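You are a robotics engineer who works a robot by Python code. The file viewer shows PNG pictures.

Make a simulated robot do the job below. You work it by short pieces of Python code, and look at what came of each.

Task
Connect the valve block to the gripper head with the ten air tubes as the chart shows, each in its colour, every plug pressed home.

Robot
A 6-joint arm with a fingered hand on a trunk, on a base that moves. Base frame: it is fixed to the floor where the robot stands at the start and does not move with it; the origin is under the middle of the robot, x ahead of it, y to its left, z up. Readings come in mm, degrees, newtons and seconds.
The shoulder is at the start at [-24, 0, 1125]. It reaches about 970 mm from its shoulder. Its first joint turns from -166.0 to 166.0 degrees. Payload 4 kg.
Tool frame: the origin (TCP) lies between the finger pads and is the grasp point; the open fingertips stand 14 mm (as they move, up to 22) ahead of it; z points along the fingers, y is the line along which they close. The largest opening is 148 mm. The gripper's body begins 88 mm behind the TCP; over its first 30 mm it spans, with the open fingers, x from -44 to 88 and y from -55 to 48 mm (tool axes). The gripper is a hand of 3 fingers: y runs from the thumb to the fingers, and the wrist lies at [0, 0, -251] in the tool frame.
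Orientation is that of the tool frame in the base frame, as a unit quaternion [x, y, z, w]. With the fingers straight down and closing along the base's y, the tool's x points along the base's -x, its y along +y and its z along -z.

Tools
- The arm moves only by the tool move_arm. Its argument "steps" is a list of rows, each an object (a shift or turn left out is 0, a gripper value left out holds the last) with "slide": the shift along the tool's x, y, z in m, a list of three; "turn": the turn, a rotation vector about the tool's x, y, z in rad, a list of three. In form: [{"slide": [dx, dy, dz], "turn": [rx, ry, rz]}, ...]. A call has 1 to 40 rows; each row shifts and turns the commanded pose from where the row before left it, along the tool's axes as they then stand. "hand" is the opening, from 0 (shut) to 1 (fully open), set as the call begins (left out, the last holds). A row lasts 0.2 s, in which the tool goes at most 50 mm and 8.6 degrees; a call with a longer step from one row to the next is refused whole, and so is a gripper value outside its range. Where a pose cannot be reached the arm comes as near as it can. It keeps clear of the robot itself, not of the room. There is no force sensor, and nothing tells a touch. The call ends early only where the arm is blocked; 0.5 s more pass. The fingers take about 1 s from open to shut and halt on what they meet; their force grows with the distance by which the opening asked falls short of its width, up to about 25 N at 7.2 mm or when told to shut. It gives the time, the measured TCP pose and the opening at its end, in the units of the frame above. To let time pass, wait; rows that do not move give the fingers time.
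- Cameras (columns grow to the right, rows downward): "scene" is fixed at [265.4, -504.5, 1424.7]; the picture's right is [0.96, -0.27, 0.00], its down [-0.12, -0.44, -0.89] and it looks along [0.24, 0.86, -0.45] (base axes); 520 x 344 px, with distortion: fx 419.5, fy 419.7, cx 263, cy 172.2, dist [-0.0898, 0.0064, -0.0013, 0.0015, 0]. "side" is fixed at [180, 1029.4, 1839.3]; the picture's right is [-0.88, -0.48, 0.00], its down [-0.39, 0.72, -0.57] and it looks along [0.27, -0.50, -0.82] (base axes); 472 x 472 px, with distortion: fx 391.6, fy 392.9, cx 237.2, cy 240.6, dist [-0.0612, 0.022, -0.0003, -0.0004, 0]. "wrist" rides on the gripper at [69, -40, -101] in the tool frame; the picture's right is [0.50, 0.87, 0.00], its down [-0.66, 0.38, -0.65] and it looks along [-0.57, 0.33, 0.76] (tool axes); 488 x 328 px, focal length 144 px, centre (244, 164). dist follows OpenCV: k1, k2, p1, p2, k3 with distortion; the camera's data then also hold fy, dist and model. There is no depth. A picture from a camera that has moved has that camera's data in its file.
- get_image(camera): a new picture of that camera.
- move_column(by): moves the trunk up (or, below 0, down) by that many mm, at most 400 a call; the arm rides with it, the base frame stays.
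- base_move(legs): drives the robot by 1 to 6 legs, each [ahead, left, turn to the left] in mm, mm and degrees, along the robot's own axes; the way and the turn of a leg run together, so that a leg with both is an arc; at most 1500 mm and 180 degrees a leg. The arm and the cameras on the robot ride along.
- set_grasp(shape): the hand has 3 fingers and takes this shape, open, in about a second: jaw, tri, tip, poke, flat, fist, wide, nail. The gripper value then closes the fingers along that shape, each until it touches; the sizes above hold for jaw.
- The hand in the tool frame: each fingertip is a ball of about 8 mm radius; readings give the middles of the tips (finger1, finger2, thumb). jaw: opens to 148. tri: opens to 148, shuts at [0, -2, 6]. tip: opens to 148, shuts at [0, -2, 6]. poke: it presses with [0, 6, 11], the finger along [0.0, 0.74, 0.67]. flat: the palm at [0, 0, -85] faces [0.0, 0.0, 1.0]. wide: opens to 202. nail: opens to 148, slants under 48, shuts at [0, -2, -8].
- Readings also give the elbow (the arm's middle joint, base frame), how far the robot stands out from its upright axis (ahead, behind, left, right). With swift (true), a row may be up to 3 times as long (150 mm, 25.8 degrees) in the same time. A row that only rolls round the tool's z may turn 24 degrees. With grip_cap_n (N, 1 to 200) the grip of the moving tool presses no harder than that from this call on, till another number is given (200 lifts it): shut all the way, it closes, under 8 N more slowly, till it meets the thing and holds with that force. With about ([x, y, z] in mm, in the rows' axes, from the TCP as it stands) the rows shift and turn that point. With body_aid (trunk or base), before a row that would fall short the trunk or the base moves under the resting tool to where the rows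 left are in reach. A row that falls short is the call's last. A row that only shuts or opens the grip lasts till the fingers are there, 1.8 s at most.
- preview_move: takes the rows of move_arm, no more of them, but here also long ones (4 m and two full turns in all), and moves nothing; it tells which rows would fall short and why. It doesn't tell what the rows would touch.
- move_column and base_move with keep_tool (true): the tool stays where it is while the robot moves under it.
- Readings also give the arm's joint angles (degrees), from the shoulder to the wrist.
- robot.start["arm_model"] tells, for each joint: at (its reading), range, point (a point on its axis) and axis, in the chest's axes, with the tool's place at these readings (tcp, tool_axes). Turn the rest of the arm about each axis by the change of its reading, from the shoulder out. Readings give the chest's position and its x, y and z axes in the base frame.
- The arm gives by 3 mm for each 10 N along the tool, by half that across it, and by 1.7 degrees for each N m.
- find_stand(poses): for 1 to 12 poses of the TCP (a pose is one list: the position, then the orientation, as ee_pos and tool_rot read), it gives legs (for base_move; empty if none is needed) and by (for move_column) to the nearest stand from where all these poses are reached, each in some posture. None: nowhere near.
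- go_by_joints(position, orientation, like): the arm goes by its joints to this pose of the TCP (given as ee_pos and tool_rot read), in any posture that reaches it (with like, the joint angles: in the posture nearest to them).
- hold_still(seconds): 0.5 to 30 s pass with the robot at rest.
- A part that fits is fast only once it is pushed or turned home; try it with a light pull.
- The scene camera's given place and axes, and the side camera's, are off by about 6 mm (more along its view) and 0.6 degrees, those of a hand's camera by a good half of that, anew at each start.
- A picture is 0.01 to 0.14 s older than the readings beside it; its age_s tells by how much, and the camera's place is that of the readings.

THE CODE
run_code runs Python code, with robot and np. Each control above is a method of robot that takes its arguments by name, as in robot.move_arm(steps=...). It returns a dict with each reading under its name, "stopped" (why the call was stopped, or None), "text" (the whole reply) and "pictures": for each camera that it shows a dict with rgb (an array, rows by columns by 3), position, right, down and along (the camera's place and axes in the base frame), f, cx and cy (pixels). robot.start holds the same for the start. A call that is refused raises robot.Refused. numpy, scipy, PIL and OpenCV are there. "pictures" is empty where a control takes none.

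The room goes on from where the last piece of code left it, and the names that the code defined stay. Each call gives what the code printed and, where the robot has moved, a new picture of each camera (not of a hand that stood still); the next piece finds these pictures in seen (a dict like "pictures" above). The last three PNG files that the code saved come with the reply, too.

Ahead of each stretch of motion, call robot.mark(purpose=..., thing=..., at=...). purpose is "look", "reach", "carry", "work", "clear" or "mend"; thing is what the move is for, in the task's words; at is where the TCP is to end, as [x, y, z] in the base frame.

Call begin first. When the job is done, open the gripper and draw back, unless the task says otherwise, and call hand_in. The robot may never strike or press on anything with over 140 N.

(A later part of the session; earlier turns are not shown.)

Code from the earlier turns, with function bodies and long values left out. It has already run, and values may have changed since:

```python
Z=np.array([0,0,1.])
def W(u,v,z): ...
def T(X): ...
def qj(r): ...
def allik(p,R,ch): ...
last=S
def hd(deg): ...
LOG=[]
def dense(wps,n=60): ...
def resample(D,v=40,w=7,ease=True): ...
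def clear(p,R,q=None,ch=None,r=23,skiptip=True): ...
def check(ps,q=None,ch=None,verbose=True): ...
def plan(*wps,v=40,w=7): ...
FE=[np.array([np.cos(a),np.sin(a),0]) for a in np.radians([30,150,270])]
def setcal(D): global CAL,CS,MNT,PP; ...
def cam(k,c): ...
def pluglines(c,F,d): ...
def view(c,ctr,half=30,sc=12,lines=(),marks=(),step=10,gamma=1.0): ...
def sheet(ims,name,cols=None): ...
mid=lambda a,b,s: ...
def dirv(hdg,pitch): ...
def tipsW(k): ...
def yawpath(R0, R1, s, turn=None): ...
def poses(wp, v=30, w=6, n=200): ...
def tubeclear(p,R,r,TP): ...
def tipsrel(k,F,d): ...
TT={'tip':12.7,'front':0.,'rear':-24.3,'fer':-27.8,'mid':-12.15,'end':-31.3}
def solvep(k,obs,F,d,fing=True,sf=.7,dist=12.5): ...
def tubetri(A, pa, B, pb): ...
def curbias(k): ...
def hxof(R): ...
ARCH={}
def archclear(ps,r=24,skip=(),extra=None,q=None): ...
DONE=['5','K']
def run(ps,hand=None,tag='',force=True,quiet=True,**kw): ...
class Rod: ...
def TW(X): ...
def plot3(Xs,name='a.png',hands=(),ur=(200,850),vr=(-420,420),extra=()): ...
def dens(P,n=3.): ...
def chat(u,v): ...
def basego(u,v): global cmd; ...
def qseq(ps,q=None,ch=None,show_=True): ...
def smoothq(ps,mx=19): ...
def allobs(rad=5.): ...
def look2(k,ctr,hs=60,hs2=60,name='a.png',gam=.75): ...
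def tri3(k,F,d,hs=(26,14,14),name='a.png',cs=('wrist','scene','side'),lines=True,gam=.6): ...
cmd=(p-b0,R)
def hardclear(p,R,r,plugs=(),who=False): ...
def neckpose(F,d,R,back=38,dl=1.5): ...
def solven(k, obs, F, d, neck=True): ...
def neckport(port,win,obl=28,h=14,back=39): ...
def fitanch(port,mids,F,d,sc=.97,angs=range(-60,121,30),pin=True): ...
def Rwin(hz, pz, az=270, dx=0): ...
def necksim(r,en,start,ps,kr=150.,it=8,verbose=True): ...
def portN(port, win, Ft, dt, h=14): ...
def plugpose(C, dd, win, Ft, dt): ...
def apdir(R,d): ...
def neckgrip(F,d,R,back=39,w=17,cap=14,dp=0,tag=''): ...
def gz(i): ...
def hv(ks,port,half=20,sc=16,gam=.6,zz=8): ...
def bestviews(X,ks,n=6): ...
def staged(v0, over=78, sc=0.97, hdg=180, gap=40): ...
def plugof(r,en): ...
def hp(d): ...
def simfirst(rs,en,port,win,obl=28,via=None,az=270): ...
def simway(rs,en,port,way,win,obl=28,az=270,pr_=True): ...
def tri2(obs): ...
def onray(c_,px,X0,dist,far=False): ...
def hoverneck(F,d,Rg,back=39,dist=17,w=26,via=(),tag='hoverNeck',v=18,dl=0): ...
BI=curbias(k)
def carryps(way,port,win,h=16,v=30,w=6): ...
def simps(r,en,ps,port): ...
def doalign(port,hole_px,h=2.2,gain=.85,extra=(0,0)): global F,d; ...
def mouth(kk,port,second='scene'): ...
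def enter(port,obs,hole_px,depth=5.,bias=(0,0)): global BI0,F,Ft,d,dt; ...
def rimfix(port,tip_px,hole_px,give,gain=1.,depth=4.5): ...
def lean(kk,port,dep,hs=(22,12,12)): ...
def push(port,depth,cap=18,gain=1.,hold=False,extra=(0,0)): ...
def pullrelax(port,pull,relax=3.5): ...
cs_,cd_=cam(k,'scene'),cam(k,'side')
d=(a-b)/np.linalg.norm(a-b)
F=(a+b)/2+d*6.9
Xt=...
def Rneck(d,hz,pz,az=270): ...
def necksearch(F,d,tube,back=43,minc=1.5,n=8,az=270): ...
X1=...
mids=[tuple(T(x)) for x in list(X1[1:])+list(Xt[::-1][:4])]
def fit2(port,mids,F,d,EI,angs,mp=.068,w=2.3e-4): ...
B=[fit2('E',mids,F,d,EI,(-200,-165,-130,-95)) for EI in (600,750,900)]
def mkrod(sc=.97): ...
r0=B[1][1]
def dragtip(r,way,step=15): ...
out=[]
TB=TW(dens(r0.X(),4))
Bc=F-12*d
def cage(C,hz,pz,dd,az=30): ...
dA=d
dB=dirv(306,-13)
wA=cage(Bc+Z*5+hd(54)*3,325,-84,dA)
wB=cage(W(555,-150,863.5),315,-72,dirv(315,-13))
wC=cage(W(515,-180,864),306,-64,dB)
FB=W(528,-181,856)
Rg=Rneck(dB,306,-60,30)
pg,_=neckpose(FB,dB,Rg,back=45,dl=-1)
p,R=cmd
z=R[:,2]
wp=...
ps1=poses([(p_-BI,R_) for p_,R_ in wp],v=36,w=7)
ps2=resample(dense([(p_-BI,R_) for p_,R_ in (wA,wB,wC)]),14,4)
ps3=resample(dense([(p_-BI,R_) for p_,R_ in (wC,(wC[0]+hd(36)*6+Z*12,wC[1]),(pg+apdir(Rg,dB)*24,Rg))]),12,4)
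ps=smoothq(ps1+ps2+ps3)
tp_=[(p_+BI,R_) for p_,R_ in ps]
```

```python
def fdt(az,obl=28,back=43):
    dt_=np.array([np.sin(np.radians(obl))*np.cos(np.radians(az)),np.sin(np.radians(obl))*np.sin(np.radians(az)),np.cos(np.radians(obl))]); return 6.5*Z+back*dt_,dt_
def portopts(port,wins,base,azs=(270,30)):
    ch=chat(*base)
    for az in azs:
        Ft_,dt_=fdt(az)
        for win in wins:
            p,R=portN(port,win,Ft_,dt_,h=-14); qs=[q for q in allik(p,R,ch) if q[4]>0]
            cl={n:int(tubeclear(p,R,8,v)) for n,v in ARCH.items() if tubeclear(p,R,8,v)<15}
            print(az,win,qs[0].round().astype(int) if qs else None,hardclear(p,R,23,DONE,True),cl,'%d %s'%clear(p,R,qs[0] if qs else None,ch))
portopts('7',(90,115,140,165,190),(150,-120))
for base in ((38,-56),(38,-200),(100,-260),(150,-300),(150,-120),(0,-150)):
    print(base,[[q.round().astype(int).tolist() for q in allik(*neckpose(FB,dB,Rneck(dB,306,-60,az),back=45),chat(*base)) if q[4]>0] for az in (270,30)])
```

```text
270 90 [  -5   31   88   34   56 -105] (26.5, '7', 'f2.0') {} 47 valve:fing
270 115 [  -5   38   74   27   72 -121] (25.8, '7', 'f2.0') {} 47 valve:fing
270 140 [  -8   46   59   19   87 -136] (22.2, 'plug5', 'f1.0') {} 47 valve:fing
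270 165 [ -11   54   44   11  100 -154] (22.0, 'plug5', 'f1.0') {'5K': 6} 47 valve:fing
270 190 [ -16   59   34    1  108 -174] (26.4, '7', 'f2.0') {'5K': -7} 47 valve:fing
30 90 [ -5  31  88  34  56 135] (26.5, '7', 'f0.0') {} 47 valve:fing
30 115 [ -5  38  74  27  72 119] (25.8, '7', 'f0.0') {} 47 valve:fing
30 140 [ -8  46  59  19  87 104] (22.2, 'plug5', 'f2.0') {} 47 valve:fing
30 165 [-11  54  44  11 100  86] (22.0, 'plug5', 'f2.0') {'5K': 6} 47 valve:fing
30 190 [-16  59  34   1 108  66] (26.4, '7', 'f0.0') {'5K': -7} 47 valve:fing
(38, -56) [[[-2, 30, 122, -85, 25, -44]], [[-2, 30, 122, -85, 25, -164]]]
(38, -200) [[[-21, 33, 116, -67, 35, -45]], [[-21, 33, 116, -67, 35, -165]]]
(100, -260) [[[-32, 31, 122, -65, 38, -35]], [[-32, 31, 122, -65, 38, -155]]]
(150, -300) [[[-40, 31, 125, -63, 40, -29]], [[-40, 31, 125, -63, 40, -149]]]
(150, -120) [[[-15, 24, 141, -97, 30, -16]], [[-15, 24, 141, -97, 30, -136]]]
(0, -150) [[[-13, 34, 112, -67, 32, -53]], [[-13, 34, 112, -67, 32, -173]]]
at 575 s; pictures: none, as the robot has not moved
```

```python
BS=(135,-140); ch2=chat(*BS); x,y,h=last['robot x, y, heading']; dB_=W(*BS,0)-np.array([x,y,0]); print(T(dB_))
wA=cage(Bc+Z*6+hd(54)*2,325,-84,dA,270); wB=cage(W(555,-150,865),315,-74,dirv(315,-13),270); wC=cage(W(515,-180,866),306,-66,dB,270)
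Rg=Rneck(dB,306,-60,270); pg,_=neckpose(FB,dB,Rg,back=45,dl=-1)
p,R=cmd; z=R[:,2]
Rm=yawpath(R,wA[1],.55,170)
ps0=poses([(p-z*25+Z*12,R),(W(450,90,1040),yawpath(R,wA[1],.06,170)),(W(430,10,1075),yawpath(R,wA[1],.3,170)),(W(435,-65,1075),Rm)],v=36,w=8)
check(ps0); print(archclear(ps0,23),[int(tubeclear(p_+BI,R_,23,TB)) for p_,R_ in ps0]); q0=qseq(ps0,show_=False)[-1]
pb=(ps0[-1][0]+dB_,Rm); print('during base',[int(tubeclear(ps0[-1][0]+dB_*t,Rm,23,np.vstack(list(ARCH.values())))) for t in (0,.25,.5,.75,1)])
def sweepps(start):
    global cmd
    c0=cmd; cmd=start
    ps1=poses([(p_-BI,R_) for p_,R_ in [(W(565,-140,990),mid(start[1],wA[1],.75)),(wA[0]+W(-4,-4,55),wA[1]),(wA[0]+Z*18,wA[1]),wA]],v=30,w=7)
    ps2=resample(dense([(p_-BI,R_) for p_,R_ in (wA,wB,wC)]),14,4)
    ps3=resample(dense([(p_-BI,R_) for p_,R_ in (wC,(wC[0]+hd(36)*6+Z*12,wC[1]),(pg+apdir(Rg,dB)*24,Rg))]),12,4)
    cmd=c0; return ps1,ps2,ps3
ps1,ps2,ps3=sweepps(pb); ps=ps1+ps2+ps3; check(ps,q0,ch2); qseq(ps,q0,ch2)
tp_=[(p_+BI,R_) for p_,R_ in ps]; AO=np.vstack(list(ARCH.values()))
print('hard',[int(hardclear(p_,R_,23,DONE)) for p_,R_ in tp_]); print('arch',[int(tubeclear(p_,R_,23,AO)) for p_,R_ in tp_]); print('own',[int(tubeclear(p_,R_,23,TB)) for p_,R_ in tp_[:len(ps1)]])
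```

```text
[ 97.49 -83.63   0.  ]
rows 16 ik True margin 25 maxdq 12 min|j5| 45 clear 63 head:fing q [ -8.  -1. 121. -21.  45. -42.]
[29, 43, 61, 72, 82, 92, 90, 88, 86, 85, 84, 84, 85, 86, 87, 87] [-11, 8, 26, 35, 41, 42, 43, 43, 42, 41, 41, 41, 43, 46, 48, 49]
during base [87, 86, 94, 95, 100]
rows 32 ik True margin 8 maxdq 17 min|j5| 17 clear 11 head:fing q [-18.  20. 139. -83.  31. -28.]
j3 [121, 121, 121, 121, 121, 121, 120, 120, 119, 118, 117, 116, 115, 115, 115, 115, 116, 120, 123, 126, 129, 132, 134, 135, 136, 135, 135, 136, 137, 138, 138, 139]
j4 [-20, -19, -17, -16, -15, -13, -12, -11, -10, -9, -8, -8, -8, -9, -10, -10, -14, -23, -35, -49, -61, -71, -79, -83, -85, -82, -78, -78, -80, -82, -83, -83]
j5 [45, 43, 42, 41, 40, 39, 38, 37, 36, 36, 35, 34, 32, 28, 26, 25, 23, 21, 18, 17, 18, 19, 21, 22, 22, 22, 23, 25, 27, 29, 31, 31]
j6 [-46, -54, -62, -70, -78, -86, -94, -102, -110, -117, -124, -131, -133, -132, -131, -131, -126, -114, -100, -83, -68, -55, -44, -38, -36, -39, -43, -41, -37, -32, -29, -28]
hard [137, 134, 130, 127, 123, 118, 111, 102, 93, 82, 72, 61, 45, 29, 11, 4, 4, 3, 3, 3, 2, 2, 2, 2, 2, 7, 16, 21, 23, 20, 15, 13]
arch [98, 100, 102, 102, 102, 96, 88, 80, 72, 65, 59, 53, 50, 49, 47, 46, 45, 43, 44, 47, 52, 58, 66, 70, 73, 71, 68, 59, 52, 46, 43, 42]
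own [128, 125, 123, 122, 121, 121, 121, 120, 110, 98, 85, 69, 45, 18, 6, 2]
at 575 s; pictures: none, as the robot has not moved
```

```python
k=run(ps0,tag='offE')
robot.mark(purpose='reach',thing='second plug of the black tube for port 7',at=[float(x) for x in pg])
k=basego(*BS)
sheet([view(cam(k,'scene'),(300,250),30,15,pluglines(cam(k,'scene'),F,d),step=5),view(cam(k,'wrist'),cam(k,'wrist').proj(F),45,10,pluglines(cam(k,'wrist'),F,d),step=10)],'a.png',2)
```

```text
t=578.7 stop: None TCP(uvz) [ 439.86  -63.37 1071.5 ] err(uvz) [ 4.86  1.63 -3.5 ] rot [-0.11 -0.38  0.02] w 29.7 [[19.7, 12.1, 5.4], [-20.2, 11.7, 6.9], [0.1, -23.3, 6.4]] q [ -8.  -1. 121. -22.  45. -41.]
t=580.7 stop: None TCP(uvz) [ 536.04 -147.61 1069.8 ] err(uvz) [101.04 -82.61  -5.2 ] rot [-0.01 -0.08 -0.47] w 29.7 [[19.7, 12.1, 5.4], [-20.2, 11.7, 6.9], [0.1, -23.3, 6.4]] q [ -8.  -0. 121. -21.  45. -41.]
base [ 140.62 -137.05] 29.2 [457.0, 278.0, 364.0, 260.0] [141.2, -83.6, 1130.0]
at 581 s; pictures: scene, wrist, side, a.png
```

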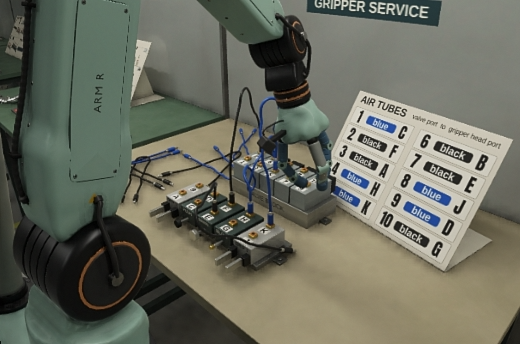

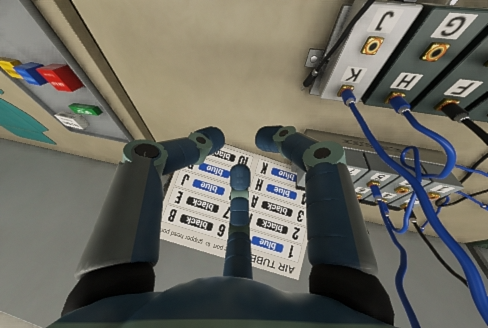

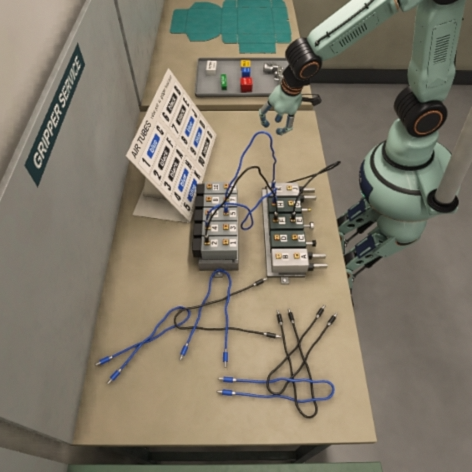

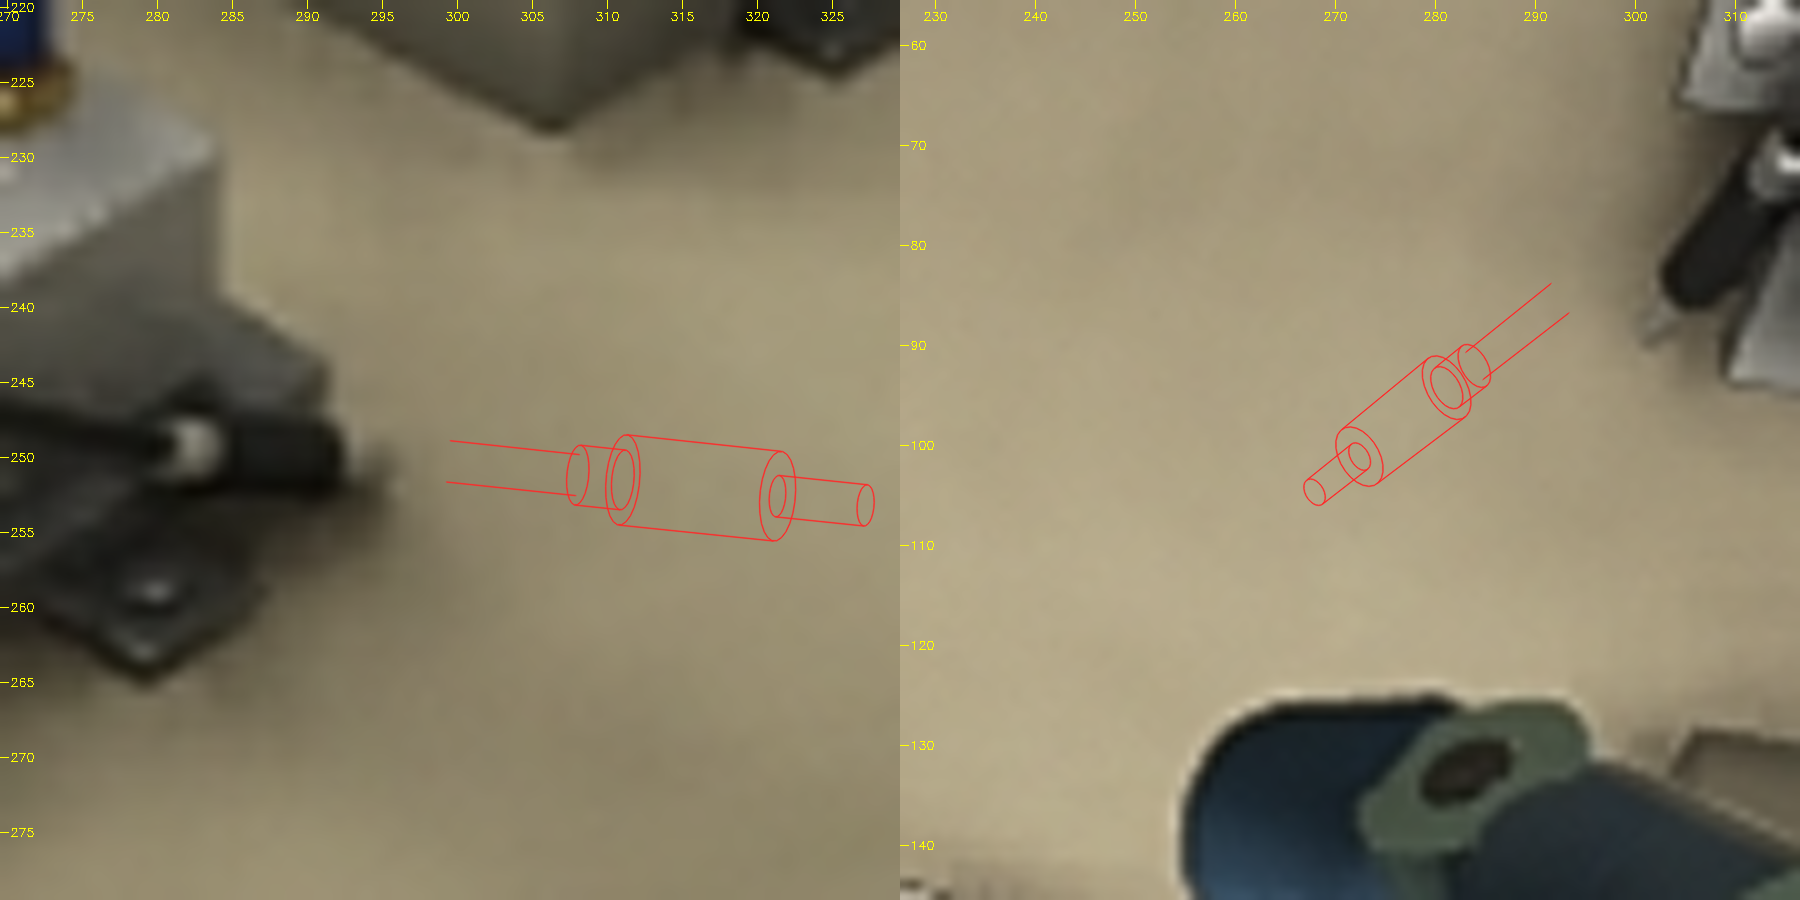

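```python
import inspect
k=len(LOG)-1
print(len(LOG), LOG[-1].keys())
k=len(LOG)-1
F1=tri2([(cam(k,'scene'),(291.5,250.3)),(cam(k,'wrist'),(306,83))]);print(F1)
```

```text
279 dict_keys(['tag', 'r', 'cmd', 'pics'])
[555.6 -79.9 856.6] [[-0.5, 0.1], [-0.5, 0.4]]
[523.61 202.2  856.56]
at 581 s; pictures: none, as the robot has not moved
```

```python
print(TT)
F=F1; d=dirv(345,-10)
F,d=solvep(k,[('scene','front',(291.5,250.3)),('scene','tip',(295.5,251)),('wrist','front',(306,83)),('wrist','tip',(301.3,89)),('scene','end',(282.3,249.5),1.),('wrist','end',(314.5,71.5),1.)],F,d,fing=False)
print(T(F).round(1),hp(d))
tri3(k,F,d,hs=(40,26,26))
look2(k,(480,-30,900),hs=80,hs2=80,name='b.png')
sheet([view(cam(k,'wrist'),(300,100),120,4,gamma=.7,step=20)],'c.png',1)
```

```text
{'tip': 14.0, 'front': 0.0, 'rear': -24.3, 'fer': -27.8, 'mid': -12.15, 'end': -31.3}
res [-0.6  0.3 -0.   0.  -1.6  1.6  0.7 -0.6 -0.6 -0.5  0.2 -0.8]
[556.4 -80.  856.1] (351, -30)
wrist {'tip': (301.7, 88.7), 'front': (305.2, 83.8), 'rear': (312.4, 73.9), 'end': (314.7, 70.7)}
scene {'tip': (295.5, 251.0), 'front': (291.3, 250.4), 'rear': (283.9, 249.3), 'end': (281.7, 249.0)}
side {'tip': (261.2, 188.9), 'front': (264.9, 187.9), 'rear': (271.3, 186.2), 'end': (273.2, 185.7)}
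at 581 s; pictures: a.png, b.png, c.png
```

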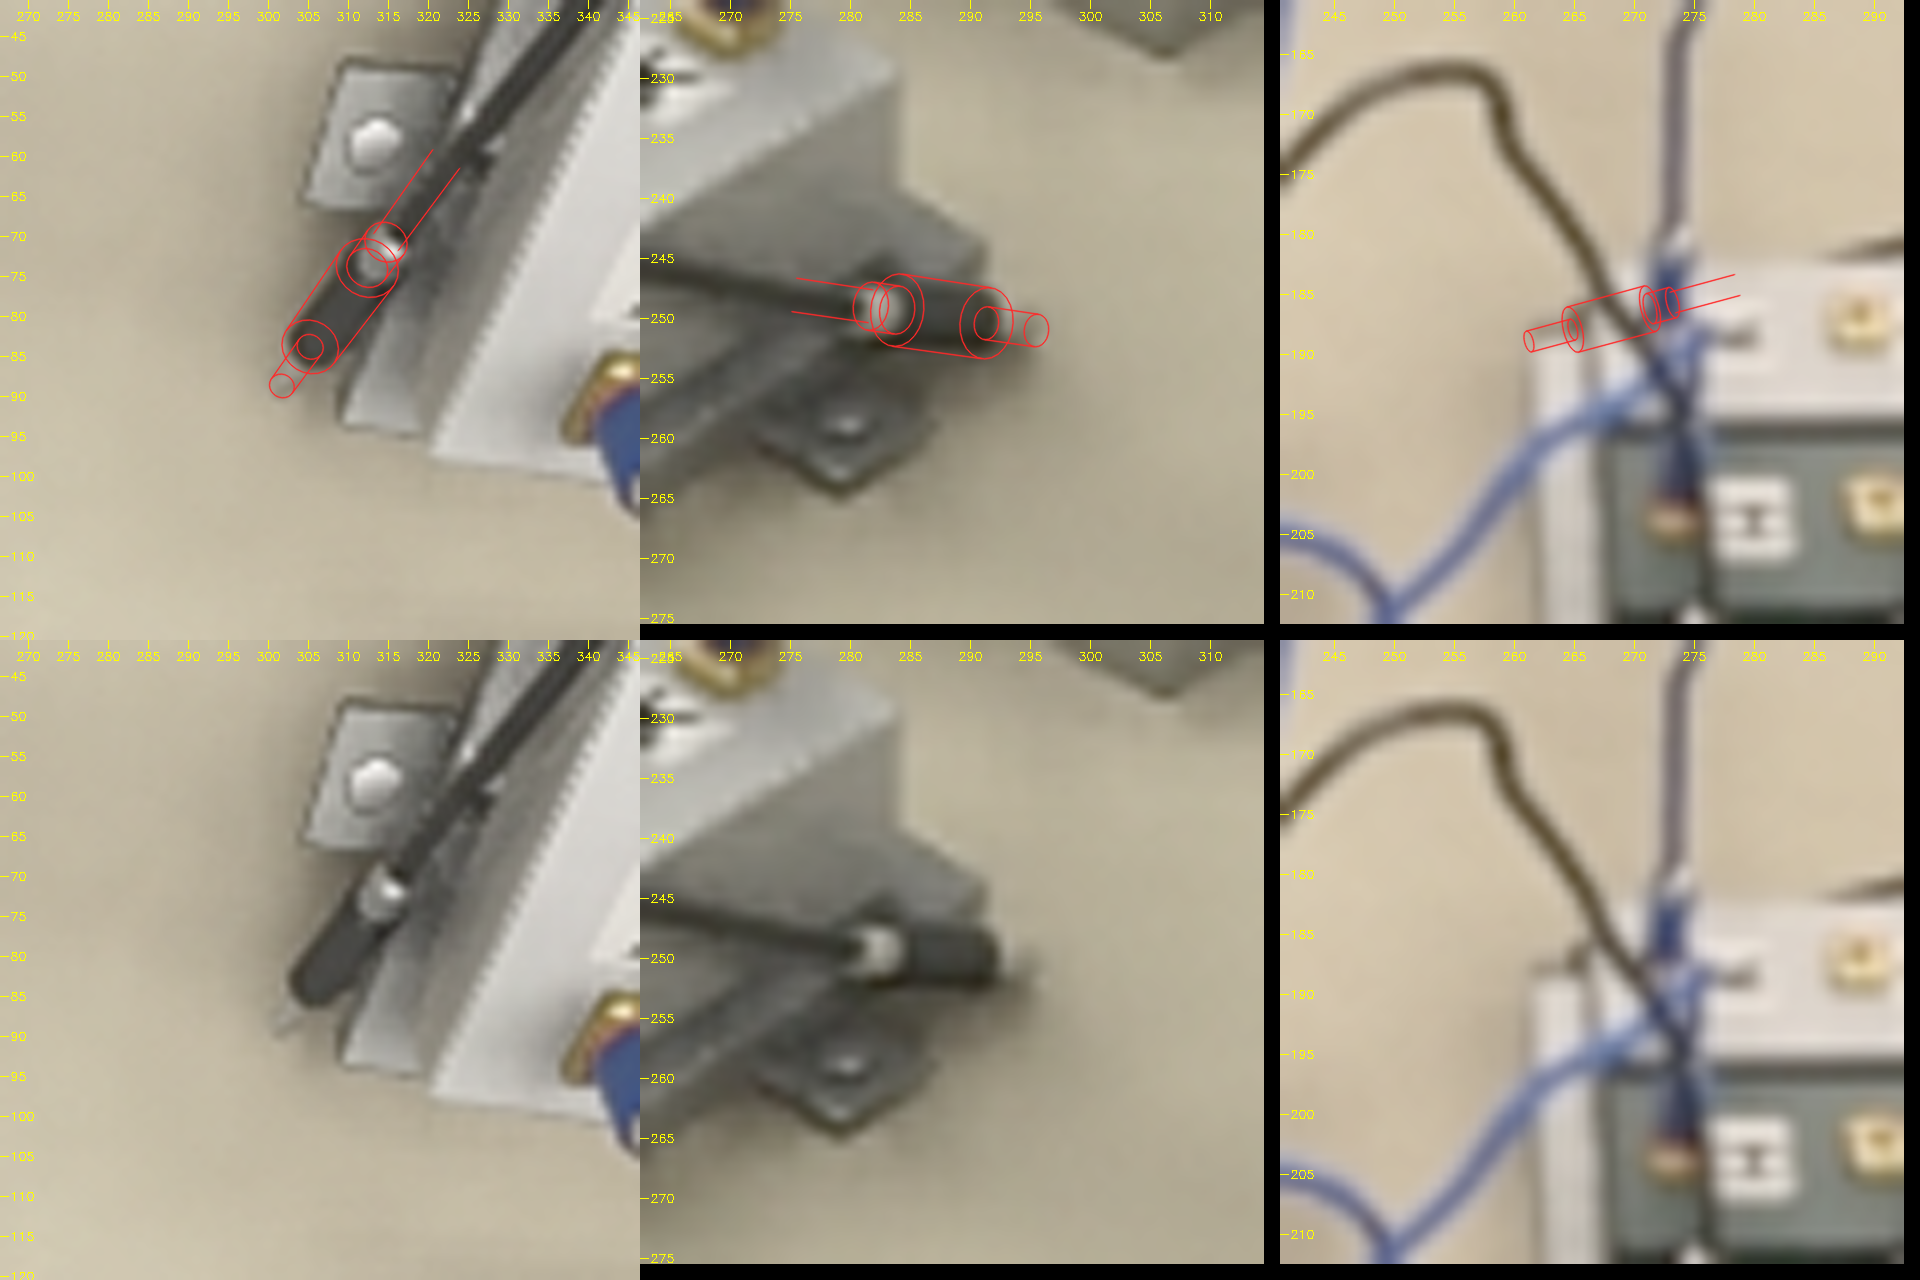

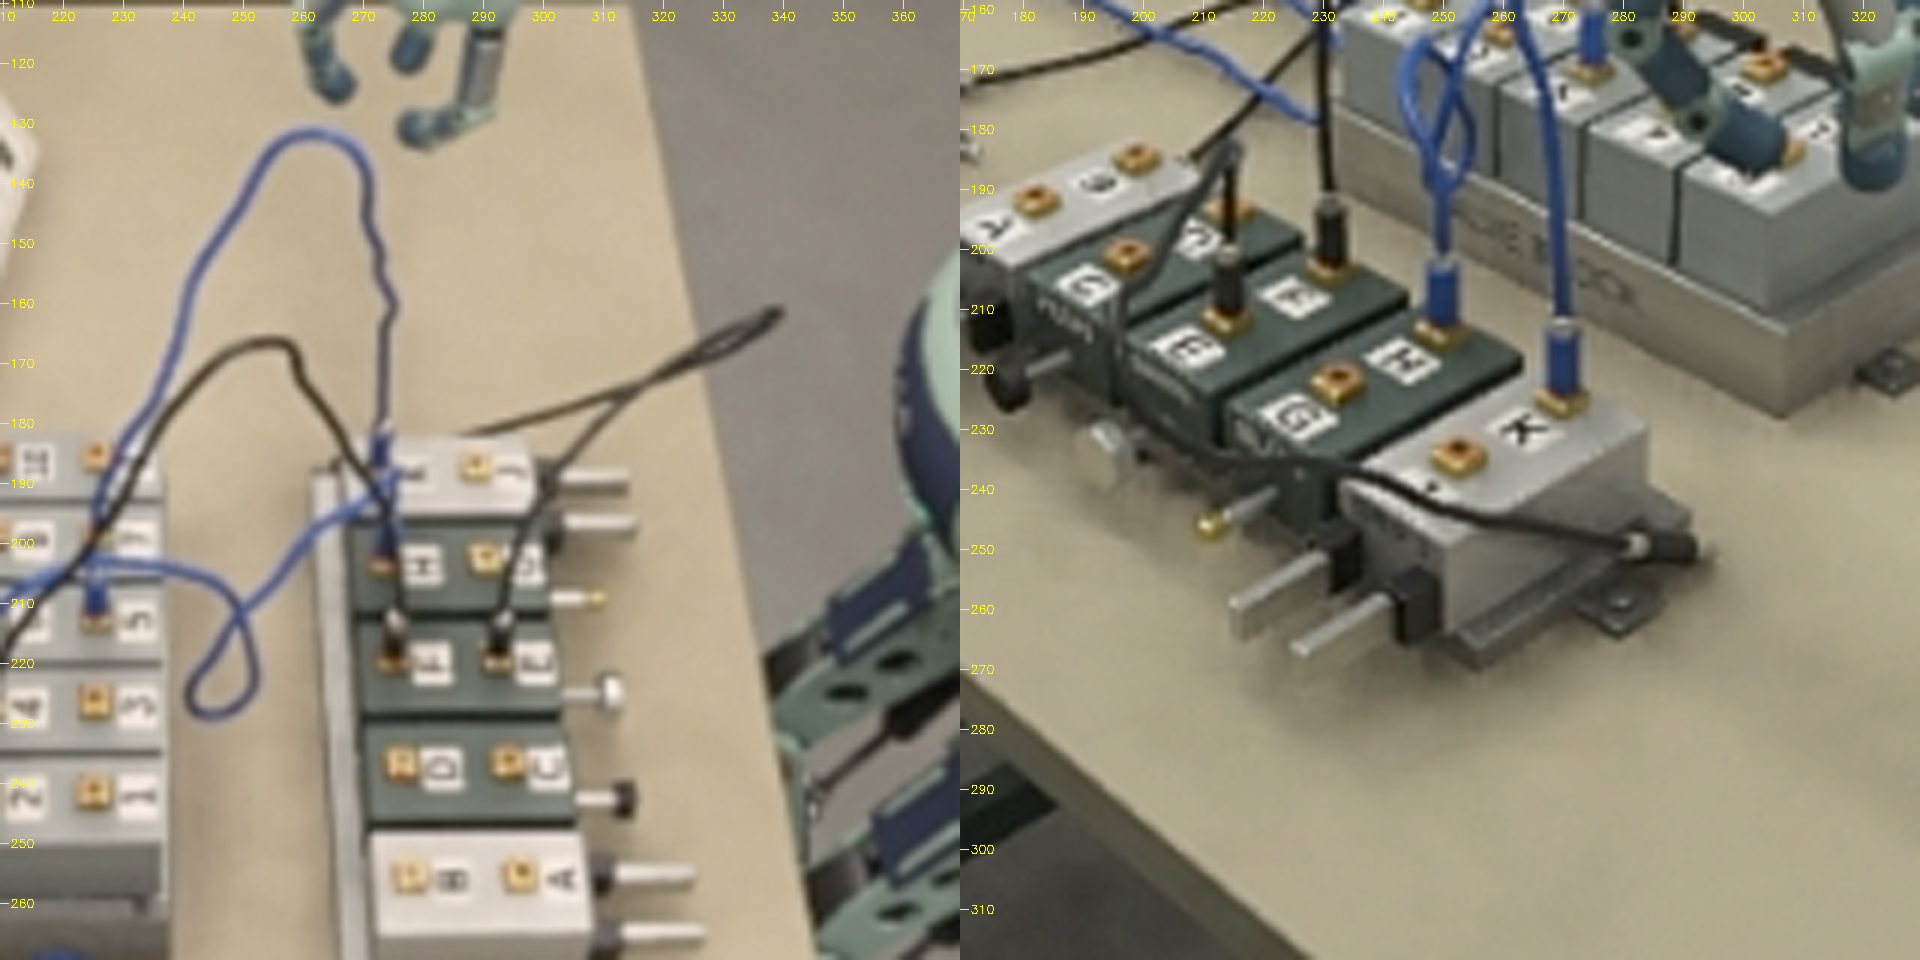

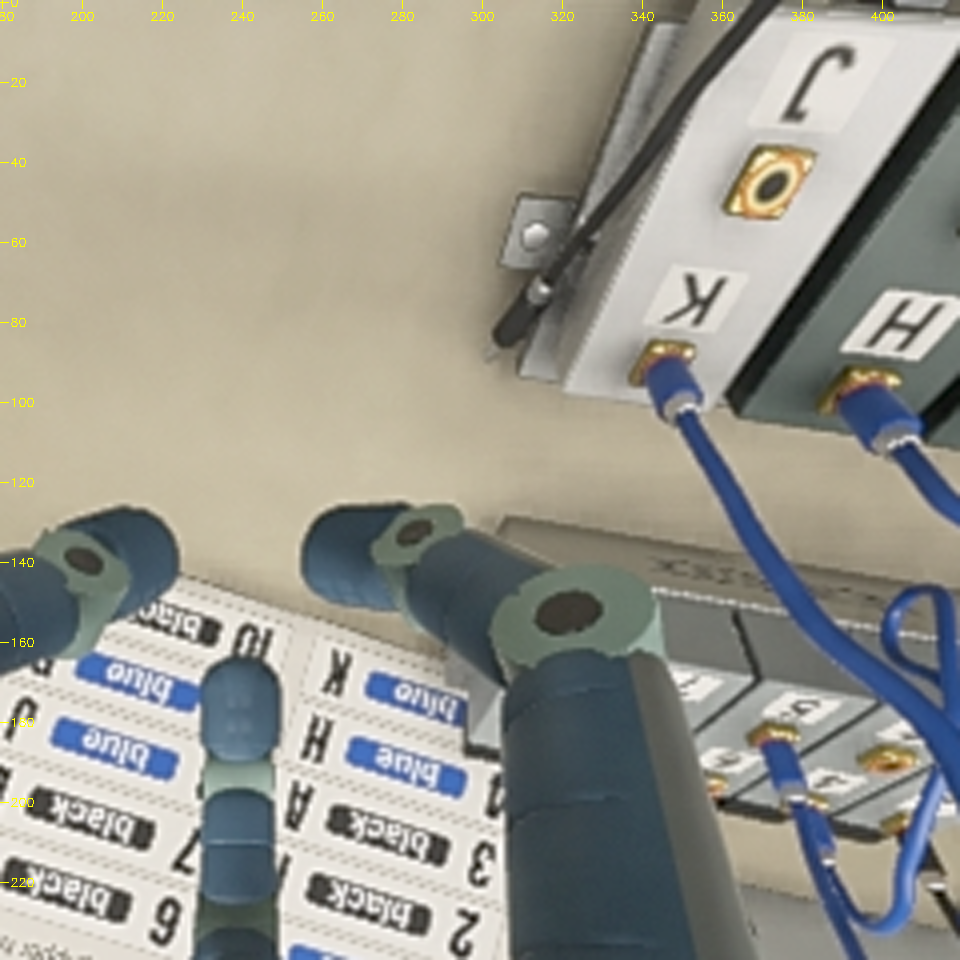

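```python
cs,ci,cw=cam(k,'scene'),cam(k,'side'),cam(k,'wrist')
o=tubetri(cw,[(320,65),(330,52),(340,39),(350,26),(360,12),(370,1)],cs,[(282,249),(270,247),(255,244),(245,241),(233,237),(222,236),(210,235)])
o2=tubetri(ci,[(290,180.5),(300,178.5),(310,176),(320,172),(330,168),(338,162)],cs,[(255,244),(245,241),(233,237),(222,236),(210,235),(202,231),(197,224),(196,215),(197,205)])
```

```text
(320, 65) [520. -72. 877.] 0.1
(330, 52) [501. -69. 889.] 0.1
(340, 39) [485. -66. 899.] 0.2
(350, 26) [473. -63. 907.] 0.1
(360, 12) [461. -62. 915.] 0.1
(370, 1) [453. -60. 921.] 0.1
(290, 180.5) [479. -62. 911.] 5.8
(300, 178.5) [448. -59. 924.] 0.1
(310, 176) [420. -50. 944.] 0.1
(320, 172) [392. -49. 962.] 0.2
(330, 168) [363. -50. 979.] 0.2
(338, 162) [ 351.  -31. 1023.] 0.1
at 581 s; pictures: none, as the robot has not moved
```

```python
print([e.round(2) for e in FE])
TBn=np.vstack([F-31*d,o,o2[2:]])
def gsearch(F,d,TB,backs=(40,48,56),w=15,n=6):
    h_,p_=hp(d); TP=dens(TB,4)
    for back in backs:
        res=[]
        for az in (270,30,150):
          for dh in range(-20,111,10):
            for pz in range(-24,-89,-6):
              for daz in (-15,0,15):
                R=Rneck(d,h_+dh,pz,az+daz); ob=np.degrees(np.arccos(d@R[:,2]))
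                if ob<22 or ob>52: continue
                p,_=neckpose(F,d,R,back=back,dl=0); c=hardclear(p,R,8+w/2,DONE,True)
                res.append((c[0],az+daz,round(ob),(h_+dh)%360,pz,c[1:]))
        res.sort(reverse=True); print('back',back)
        for x in res[:n]: print('  ',x)
gsearch(F,d,TBn)
```

```text
[array([0.87, 0.5 , 0.  ]), array([-0.87,  0.5 ,  0.  ]), array([-0., -1.,  0.])]
back 40
   (-1.9, 270, 50, 51, -36, ('head', 'f1.0'))
   (-1.9, 150, 50, 51, -36, ('head', 'f0.0'))
   (-1.9, 30, 50, 51, -36, ('head', 'f2.0'))
   (-2.1, 165, 52, 51, -30, ('head', 'f0.0'))
   (-2.1, 45, 52, 51, -30, ('head', 'f2.0'))
   (-2.9, 270, 42, 41, -36, ('head', 'f1.5'))
back 48
   (-3.1, 270, 50, 51, -36, ('head', 'f1.0'))
   (-3.1, 150, 50, 51, -36, ('head', 'f0.0'))
   (-3.1, 30, 50, 51, -36, ('head', 'f2.0'))
   (-3.2, 285, 52, 51, -30, ('head', 'f1.0'))
   (-3.2, 165, 52, 51, -30, ('head', 'f0.0'))
   (-3.2, 45, 52, 51, -30, ('head', 'f2.0'))
back 56
   (-2.5, 135, 52, 51, -30, ('rail', 'f2.0'))
   (-2.5, 15, 52, 51, -30, ('rail', 'f1.0'))
   (-2.7, 255, 50, 51, -36, ('rail', 'f0.0'))
   (-2.7, 135, 50, 51, -36, ('rail', 'f2.0'))
   (-2.7, 15, 50, 51, -36, ('rail', 'f1.0'))
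   (-3.1, 135, 43, 41, -30, ('rail', 'f2.0'))
at 581 s; pictures: none, as the robot has not moved
```

```python
TD=dens(TBn,3)
s_=np.r_[0,np.cumsum(np.linalg.norm(np.diff(TD,axis=0),axis=1))]
for s0 in (60,70,80,90,100,110):
    i=np.searchsorted(s_,s0); Cg=TD[i]; dd=TD[i-5]-TD[i+5]; dd/=np.linalg.norm(dd); h_,p_=hp(dd)
    print(s0,T(Cg).round(),h_,p_,[(dh,pz,hardclear(*cage(Cg,h_+dh,pz,dd,270),17,DONE,True)) for dh,pz in ((0,-70),(25,-62),(45,-52))])
```

```text
60 [480. -65. 902.] 351 -32 [(0, -70, (-9.0, 'head', 'f1.2')), (25, -62, (-8.5, 'head', 'f1.0')), (45, -52, (-4.5, 'head', 'f1.0'))]
70 [470. -63. 909.] 351 -34 [(0, -70, (-8.5, 'head', 'f1.0')), (25, -62, (-4.4, 'head', 'f1.0')), (45, -52, (-0.3, 'head', 'f0.0'))]
80 [462. -63. 914.] 349 -35 [(0, -70, (-3.3, 'head', 'f1.0')), (25, -62, (1.2, 'head', 'f1.0')), (45, -52, (-1.8, 'head', 'f0.0'))]
90 [455. -60. 919.] 345 -35 [(0, -70, (1.8, 'head', 'f1.0')), (25, -62, (4.4, 'head', 'f0.0')), (45, -52, (-0.4, 'head', 'f0.0'))]
100 [446. -57. 926.] 341 -34 [(0, -70, (9.2, 'head', 'f1.0')), (25, -62, (12.4, 'head', 'f0.0')), (45, -52, (10.3, 'head', 'f0.0'))]
110 [439. -55. 931.] 342 -35 [(0, -70, (16.8, 'head', 'f1.0')), (25, -62, (19.4, 'head', 'f1.0')), (45, -52, (19.0, 'head', 'f0.0'))]
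at 581 s; pictures: none, as the robot has not moved
```

```python
i=np.searchsorted(s_,97); Cg=TD[i]; dg=TD[i-5]-TD[i+5]; dg/=np.linalg.norm(dg); print(T(Cg).round(1),hp(dg))
o3=tubetri(ci,[(325,169),(313,176),(306,183),(301,190),(297,198),(294,206)],cs,[(197,215),(197,205),(201,197),(206,190),(211,184),(214,183),(215,190),(214,200)])
Rg=Rneck(dg,346,-66,270); print('obl',np.degrees(np.arccos(dg@Rg[:,2])).round())
pg=Cg-6*Rg[:,2]; ad=apdir(Rg,dg)
ps=smoothq(poses([(pg+ad*45-BI,Rg),(pg+ad*20-BI,Rg),(pg-BI,Rg)],v=25,w=6))
print(len(ps),'hard',min(hardclear(p_+BI,R_,18,DONE) for p_,R_ in ps).round(1),'arch',archclear(ps,18))
qseq(ps)
print('return leg',[round(tubeclear(p_+BI,R_,18,dens(np.vstack([o2[-1:],o3]),4))) for p_,R_ in ps])
```

```text
[448.3 -58.1 924.2] (341, -34)
(325, 169) [ 396.    5. 1031.] 0.2
(313, 176) [ 430.   16. 1013.] 0.1
(306, 183) [ 454.   46. 1016.] 0.6
(301, 190) [ 469.   63. 1004.] 1.4
(297, 198) [480.  82. 992.] 0.4
(294, 206) [487.  90. 966.] 0.1
obl 32.0
20 hard 7.0 arch [102, 104, 102, 97, 88, 80, 74, 70, 68, 68, 70, 74, 77, 80, 83, 80, 76, 71, 69, 68]
j3 [122, 124, 126, 127, 129, 131, 132, 134, 135, 137, 139, 140, 142, 144, 145, 148, 149, 150, 150, 151]
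j4 [-22, -23, -25, -26, -28, -29, -30, -32, -33, -35, -36, -38, -40, -42, -46, -54, -66, -83, -93, -98]
j5 [45, 44, 43, 42, 41, 40, 39, 38, 37, 35, 34, 33, 31, 29, 27, 23, 20, 18, 18, 18]
j6 [-43, -47, -50, -53, -57, -60, -64, -67, -71, -74, -77, -80, -83, -85, -86, -83, -71, -54, -43, -38]
return leg [142, 134, 126, 120, 114, 109, 104, 99, 94, 89, 85, 76, 62, 47, 30, 11, 5, 3, -2, -2]
at 581 s; pictures: none, as the robot has not moved
```

```python
RL=dens(np.vstack([o2[-2:],o3]),4)
for hz,pz in ((346,-72),(5,-70),(20,-68),(35,-66),(20,-74),(40,-72)):
    Rg=Rneck(dg,hz,pz,270); pg=Cg-6*Rg[:,2]; ad=apdir(Rg,dg)
    ps=smoothq(poses([(pg+ad*45-BI,Rg),(pg+ad*20-BI,Rg),(pg-BI,Rg)],v=25,w=6))
    q=qj(last) if False else None
    print(hz,pz,'obl',np.degrees(np.arccos(dg@Rg[:,2])).round(),'hx',round(hxof(Rg)),len(ps),'hard',min(hardclear(p_+BI,R_,18,DONE) for p_,R_ in ps).round(1),'ret',min(round(tubeclear(p_+BI,R_,18,RL)) for p_,R_ in ps),np.round(qseq(ps,show_=False)[-1]))
```

```text
346 -72 obl 38.0 hx 250 21 hard 7.7 ret 7 [-23.   6. 147. -68.  14. -72.]
5 -70 obl 38.0 hx 242 21 hard 10.0 ret 13 [ -18.    4.  150. -101.    7.  -35.]
20 -68 obl 40.0 hx 237 25 hard 11.6 ret 21 [ -12.    4.  152.  163.    5. -298.]
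35 -66 obl 44.0 hx 233 19 hard 11.2 ret 28 [  -6.    5.  152.  115.   12. -251.]
20 -74 obl 44.0 hx 242 19 hard 11.3 ret 24 [ -13.    5.  147.    4.    5. -143.]
40 -72 obl 48.0 hx 238 19 hard 12.7 ret 31 [  -7.    5.  147.   60.   10. -200.]
at 581 s; pictures: none, as the robot has not moved
```

```python
Rg=Rneck(dg,346,-70,270); pg=Cg-6*Rg[:,2]; ad=apdir(Rg,dg)
Ft0,dt0=fdt(270,30,43)
def standpose(u,v,z,hz,pz,win,obl=30):
    # cage centre at (u,v,z), tube through it pointing (hz,pz)
    Ft_,dt_=fdt(270,obl,0); return plugpose(W(u,v,z),dirv(hz,pz),win,Ft_,dt_)
wp=[(pg+ad*45,Rg),(pg+ad*20,Rg),(pg,Rg),standpose(490,-95,975,335,-55,150),standpose(545,-145,1005,320,-85,125),standpose(548,-148,905,320,-88,125)]
ps=smoothq(poses([(p_-BI,R_) for p_,R_ in wp],v=25,w=6)); Q=qseq(ps)
print([round(hardclear(p_+BI,R_,13,DONE)) for p_,R_ in ps]); print(archclear(ps,13))
for p_,R_ in wp: print(T(p_).round(),hp(R_[:,2]),round(hxof(R_)))
```

```text
j3 [122, 124, 125, 127, 128, 129, 131, 132, 134, 135, 136, 138, 139, 141, 142, 144, 146, 147, 148, 147, 145, 144, 141, 138, 132, 127, 123, 118, 114, 110, 106, 102, 102, 102, 102, 102, 102]
j4 [-21, -22, -23, -24, -25, -26, -27, -27, -28, -29, -30, -30, -31, -32, -35, -39, -47, -61, -79, -66, -54, -42, -28, -18, -5, 2, 7, 11, 14, 17, 19, 21, 22, 23, 23, 24, 24]
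j5 [45, 44, 43, 42, 41, 40, 39, 38, 37, 36, 35, 34, 32, 30, 28, 25, 21, 17, 15, 15, 15, 16, 19, 22, 30, 37, 43, 49, 54, 59, 65, 69, 68, 65, 63, 61, 61]
j6 [-44, -48, -52, -56, -60, -64, -68, -72, -77, -81, -85, -89, -93, -97, -99, -100, -93, -79, -60, -74, -87, -99, -114, -125, -138, -145, -148, -149, -150, -149, -149, -148, -150, -151, -152, -153, -153]
[145, 142, 139, 137, 135, 131, 127, 123, 119, 115, 112, 108, 104, 101, 96, 80, 58, 33, 9, 14, 20, 26, 35, 44, 61, 65, 71, 77, 85, 93, 101, 106, 97, 84, 62, 47, 41]
[103, 104, 102, 98, 89, 82, 75, 71, 68, 67, 68, 72, 76, 79, 82, 80, 75, 70, 66, 65, 64, 64, 65, 65, 54, 47, 48, 54, 64, 76, 88, 96, 93, 91, 89, 88, 88]
[446. -59. 975.] (346, -70) 249
[446. -58. 950.] (346, -70) 249
[446. -58. 930.] (346, -70) 249
[489. -95. 981.] (1, -84) 241
[ 546. -147. 1011.] (122, -65) 215
[ 550. -151.  911.] (124, -62) 215
at 581 s; pictures: none, as the robot has not moved
```

```python
robot.mark(purpose='reach',thing='black tube for port 7',at=list(map(float,pg)))
ps=smoothq(poses([(pg+ad*55-BI,Rg),(pg+ad*22-BI,Rg)],v=32,w=7)); print(len(ps))
k=run(ps,hand=22/148,tag='hoverSpan7')
print(T(tipsW(k)).round(1), T(curbias(k)) if curbias(k) is not None else None)
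cw=cam(k,'wrist'); cs=cam(k,'scene'); ci=cam(k,'side')
def tview(k,P,ctr,hs=(70,30,30),name='a.png',cs=('wrist','scene','side'),gam=.7):
    ims=[]
    for c_,h_ in zip(cs,hs):
        cc=cam(k,c_); ims.append(view(cc,cc.proj(ctr),h_,640//(2*h_),[cc.proj(P)] if P is not None else (),gamma=gam,step=10))
    sheet(ims,name,len(cs))
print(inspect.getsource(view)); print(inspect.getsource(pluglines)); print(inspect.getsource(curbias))
```

```text
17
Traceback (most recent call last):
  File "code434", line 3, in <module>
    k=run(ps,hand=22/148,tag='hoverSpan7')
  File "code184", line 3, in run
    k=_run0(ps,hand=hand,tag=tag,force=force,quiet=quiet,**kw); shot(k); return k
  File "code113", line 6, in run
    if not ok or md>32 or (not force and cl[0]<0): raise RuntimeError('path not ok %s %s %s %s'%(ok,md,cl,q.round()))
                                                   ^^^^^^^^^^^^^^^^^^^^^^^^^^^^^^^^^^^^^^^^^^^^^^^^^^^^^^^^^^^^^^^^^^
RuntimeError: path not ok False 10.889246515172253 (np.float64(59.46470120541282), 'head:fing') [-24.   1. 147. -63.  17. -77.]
at 581 s; pictures: none, as the robot has not moved
```

```python
for hz,pz in ((346,-75),(346,-77),(335,-75),(355,-77)):
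    Rg=Rneck(dg,hz,pz,270); pg=Cg-6*Rg[:,2]; ad=apdir(Rg,dg)
    wp=[(pg+ad*55,Rg),(pg+ad*20,Rg),(pg,Rg),standpose(490,-95,975,335,-55,150),standpose(545,-145,1005,320,-85,125),standpose(548,-148,905,320,-88,125)]
    ps=smoothq(poses([(p_-BI,R_) for p_,R_ in wp],v=25,w=6)); print(hz,pz,'obl',np.degrees(np.arccos(dg@Rg[:,2])).round(),'ret',round(tubeclear(pg,Rg,18,RL)),end=' '); check(ps)
```

```text
346 -75 obl 41.0 ret 11 rows 36 ik True margin 2 maxdq 14 min|j5| 15 clear 42 head:fing q [  12.   33.  102.   24.   61. -153.]
346 -77 obl 43.0 ret 14 rows 35 ik True margin 4 maxdq 17 min|j5| 16 clear 42 head:fing q [  12.   33.  102.   24.   61. -153.]
335 -75 obl 41.0 ret 8 rows 35 ik True margin 3 maxdq 19 min|j5| 19 clear 40 head:fing q [  12.   33.  102.   24.   61. -153.]
355 -77 obl 43.0 ret 16 rows 34 ik True margin 3 maxdq 13 min|j5| 14 clear 46 head:fing q [  12.   33.  102.   24.   61. -153.]
at 581 s; pictures: none, as the robot has not moved
```

```python
Rg=Rneck(dg,346,-76,270); pg=Cg-6*Rg[:,2]; ad=apdir(Rg,dg)
robot.mark(purpose='reach',thing='black tube for port 7',at=list(map(float,pg)))
ps=smoothq(poses([(pg+ad*55-BI,Rg),(pg+ad*20-BI,Rg)],v=32,w=7)); print(len(ps))
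k=run(ps,hand=22/148,tag='hoverSpan7')
print(T(tipsW(k)).round(1), T(curbias(k)).round(1))
def tview(k,P,ctr,hs=(70,30,30),name='a.png',cs=('wrist','scene','side'),gam=.7):
    ims=[]
    for c_,h_ in zip(cs,hs):
        cc=cam(k,c_); ims.append(view(cc,cc.proj(ctr),h_,640//(2*h_),[cc.proj(P)] if P is not None else (),gamma=gam,step=10))
    sheet(ims,name,len(cs))
tview(k,TD,Cg,hs=(80,40,32))
```

```text
17
t=584.5 stop: None TCP(uvz) [448.83 -56.59 950.  ] err(uvz) [ 4.09  2.5  -3.71] rot [0.08 0.09 0.03] w 22.4 [[16.0, 9.3, 5.6], [-16.5, 9.4, 6.4], [-0.5, -18.7, 5.8]] q [ -21.    4.  143.  -36.   18. -107.]
[[436.5 -69.  942.4]
 [447.4 -38.3 942.4]
 [467.6 -62.6 949.3]] [ 4.2  2.5 -3.3]
at 584 s; pictures: scene, wrist, side, a.png
```

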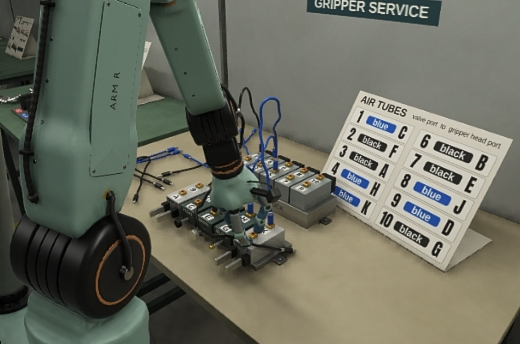

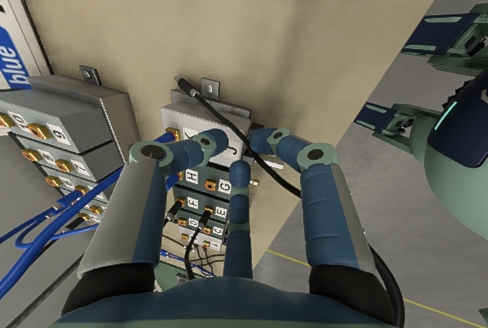

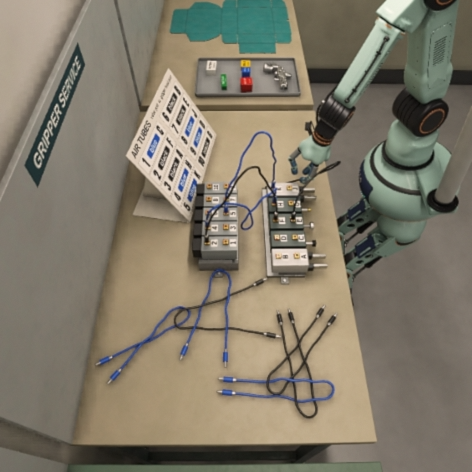

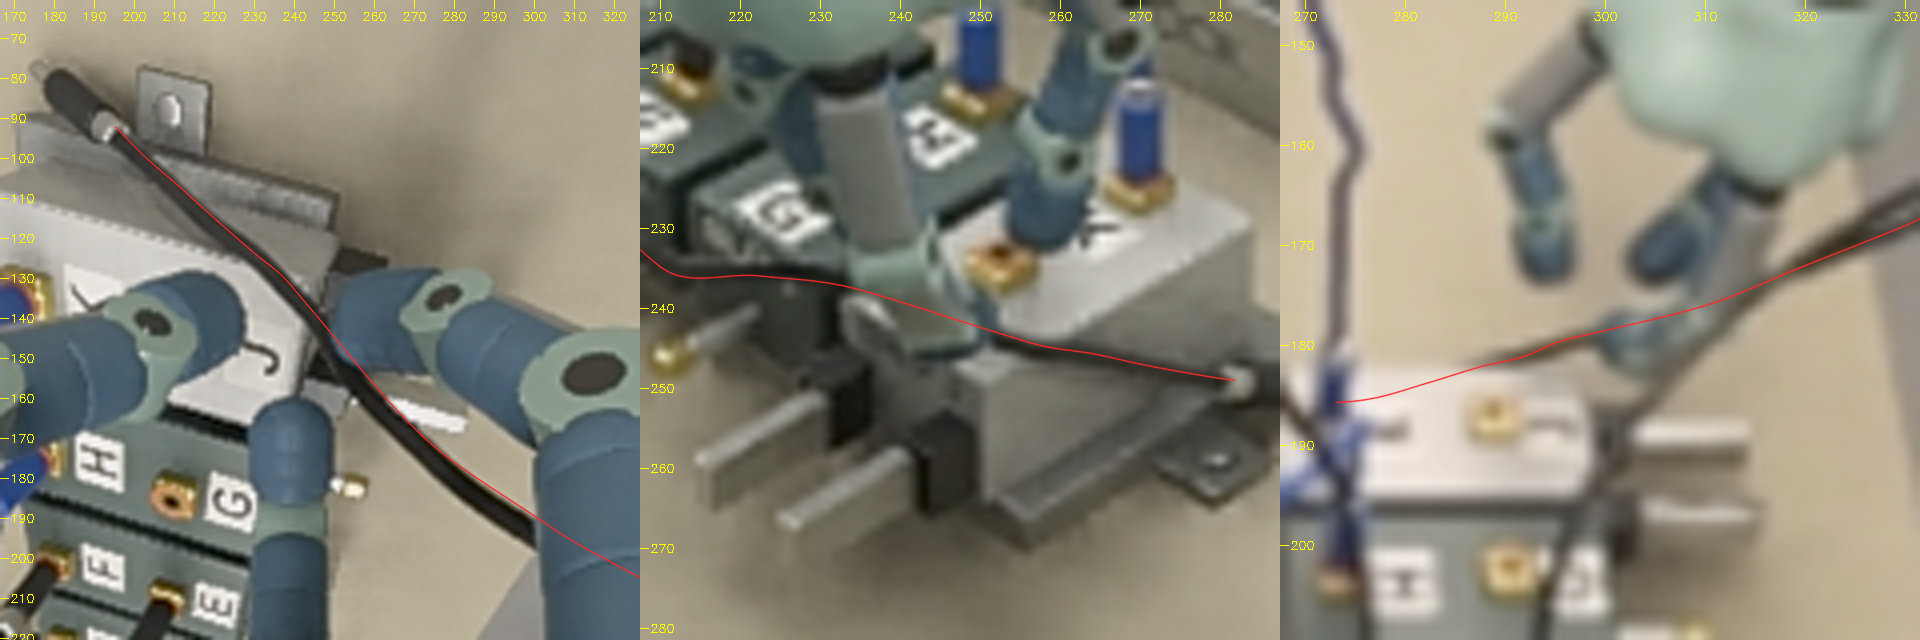

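```python
BI=curbias(k)
pg,_=neckpose(Cg,dg,Rg,back=0,dl=2.0); print(hardclear(pg,Rg,19,DONE,True))
k=run(plan((pg-BI,Rg),v=10),tag='ontoSpan7')
k=run([cmd]*2,hand=8.3/148,tag='cage7',grip_cap_n=5)
print(T(tipsW(k)).round(1)); tipsrel(k,Cg,dg)
tview(k,TD,Cg,hs=(40,40,32))
```

```text
(8.4, 'head', 'f1.0')
t=585.8 stop: None TCP(uvz) [447.82 -59.   930.2 ] err(uvz) [ 3.36  1.89 -3.59] rot [0.08 0.09 0.03] w 22.4 [[16.0, 9.3, 5.6], [-16.5, 9.4, 6.4], [-0.5, -18.7, 5.8]] q [-20.   7. 144. -44.  15. -98.]
t=587.4 stop: None TCP(uvz) [448.08 -59.15 930.4 ] err(uvz) [ 3.62  1.74 -3.39] rot [0.08 0.09 0.03] w 9.4 [[10.5, 4.6, 3.8], [-8.7, 4.3, 5.6], [0.7, -10.3, 5.2]] q [-20.   7. 144. -44.  15. -98.]
[[442.  -68.1 926. ]
 [449.2 -50.2 924.9]
 [459.3 -63.9 928.5]]
tips: dist to axis [11.4  7.8 10.6] along [-3.3 -1.8  7.7]
at 587 s; pictures: scene, wrist, side, a.png
```

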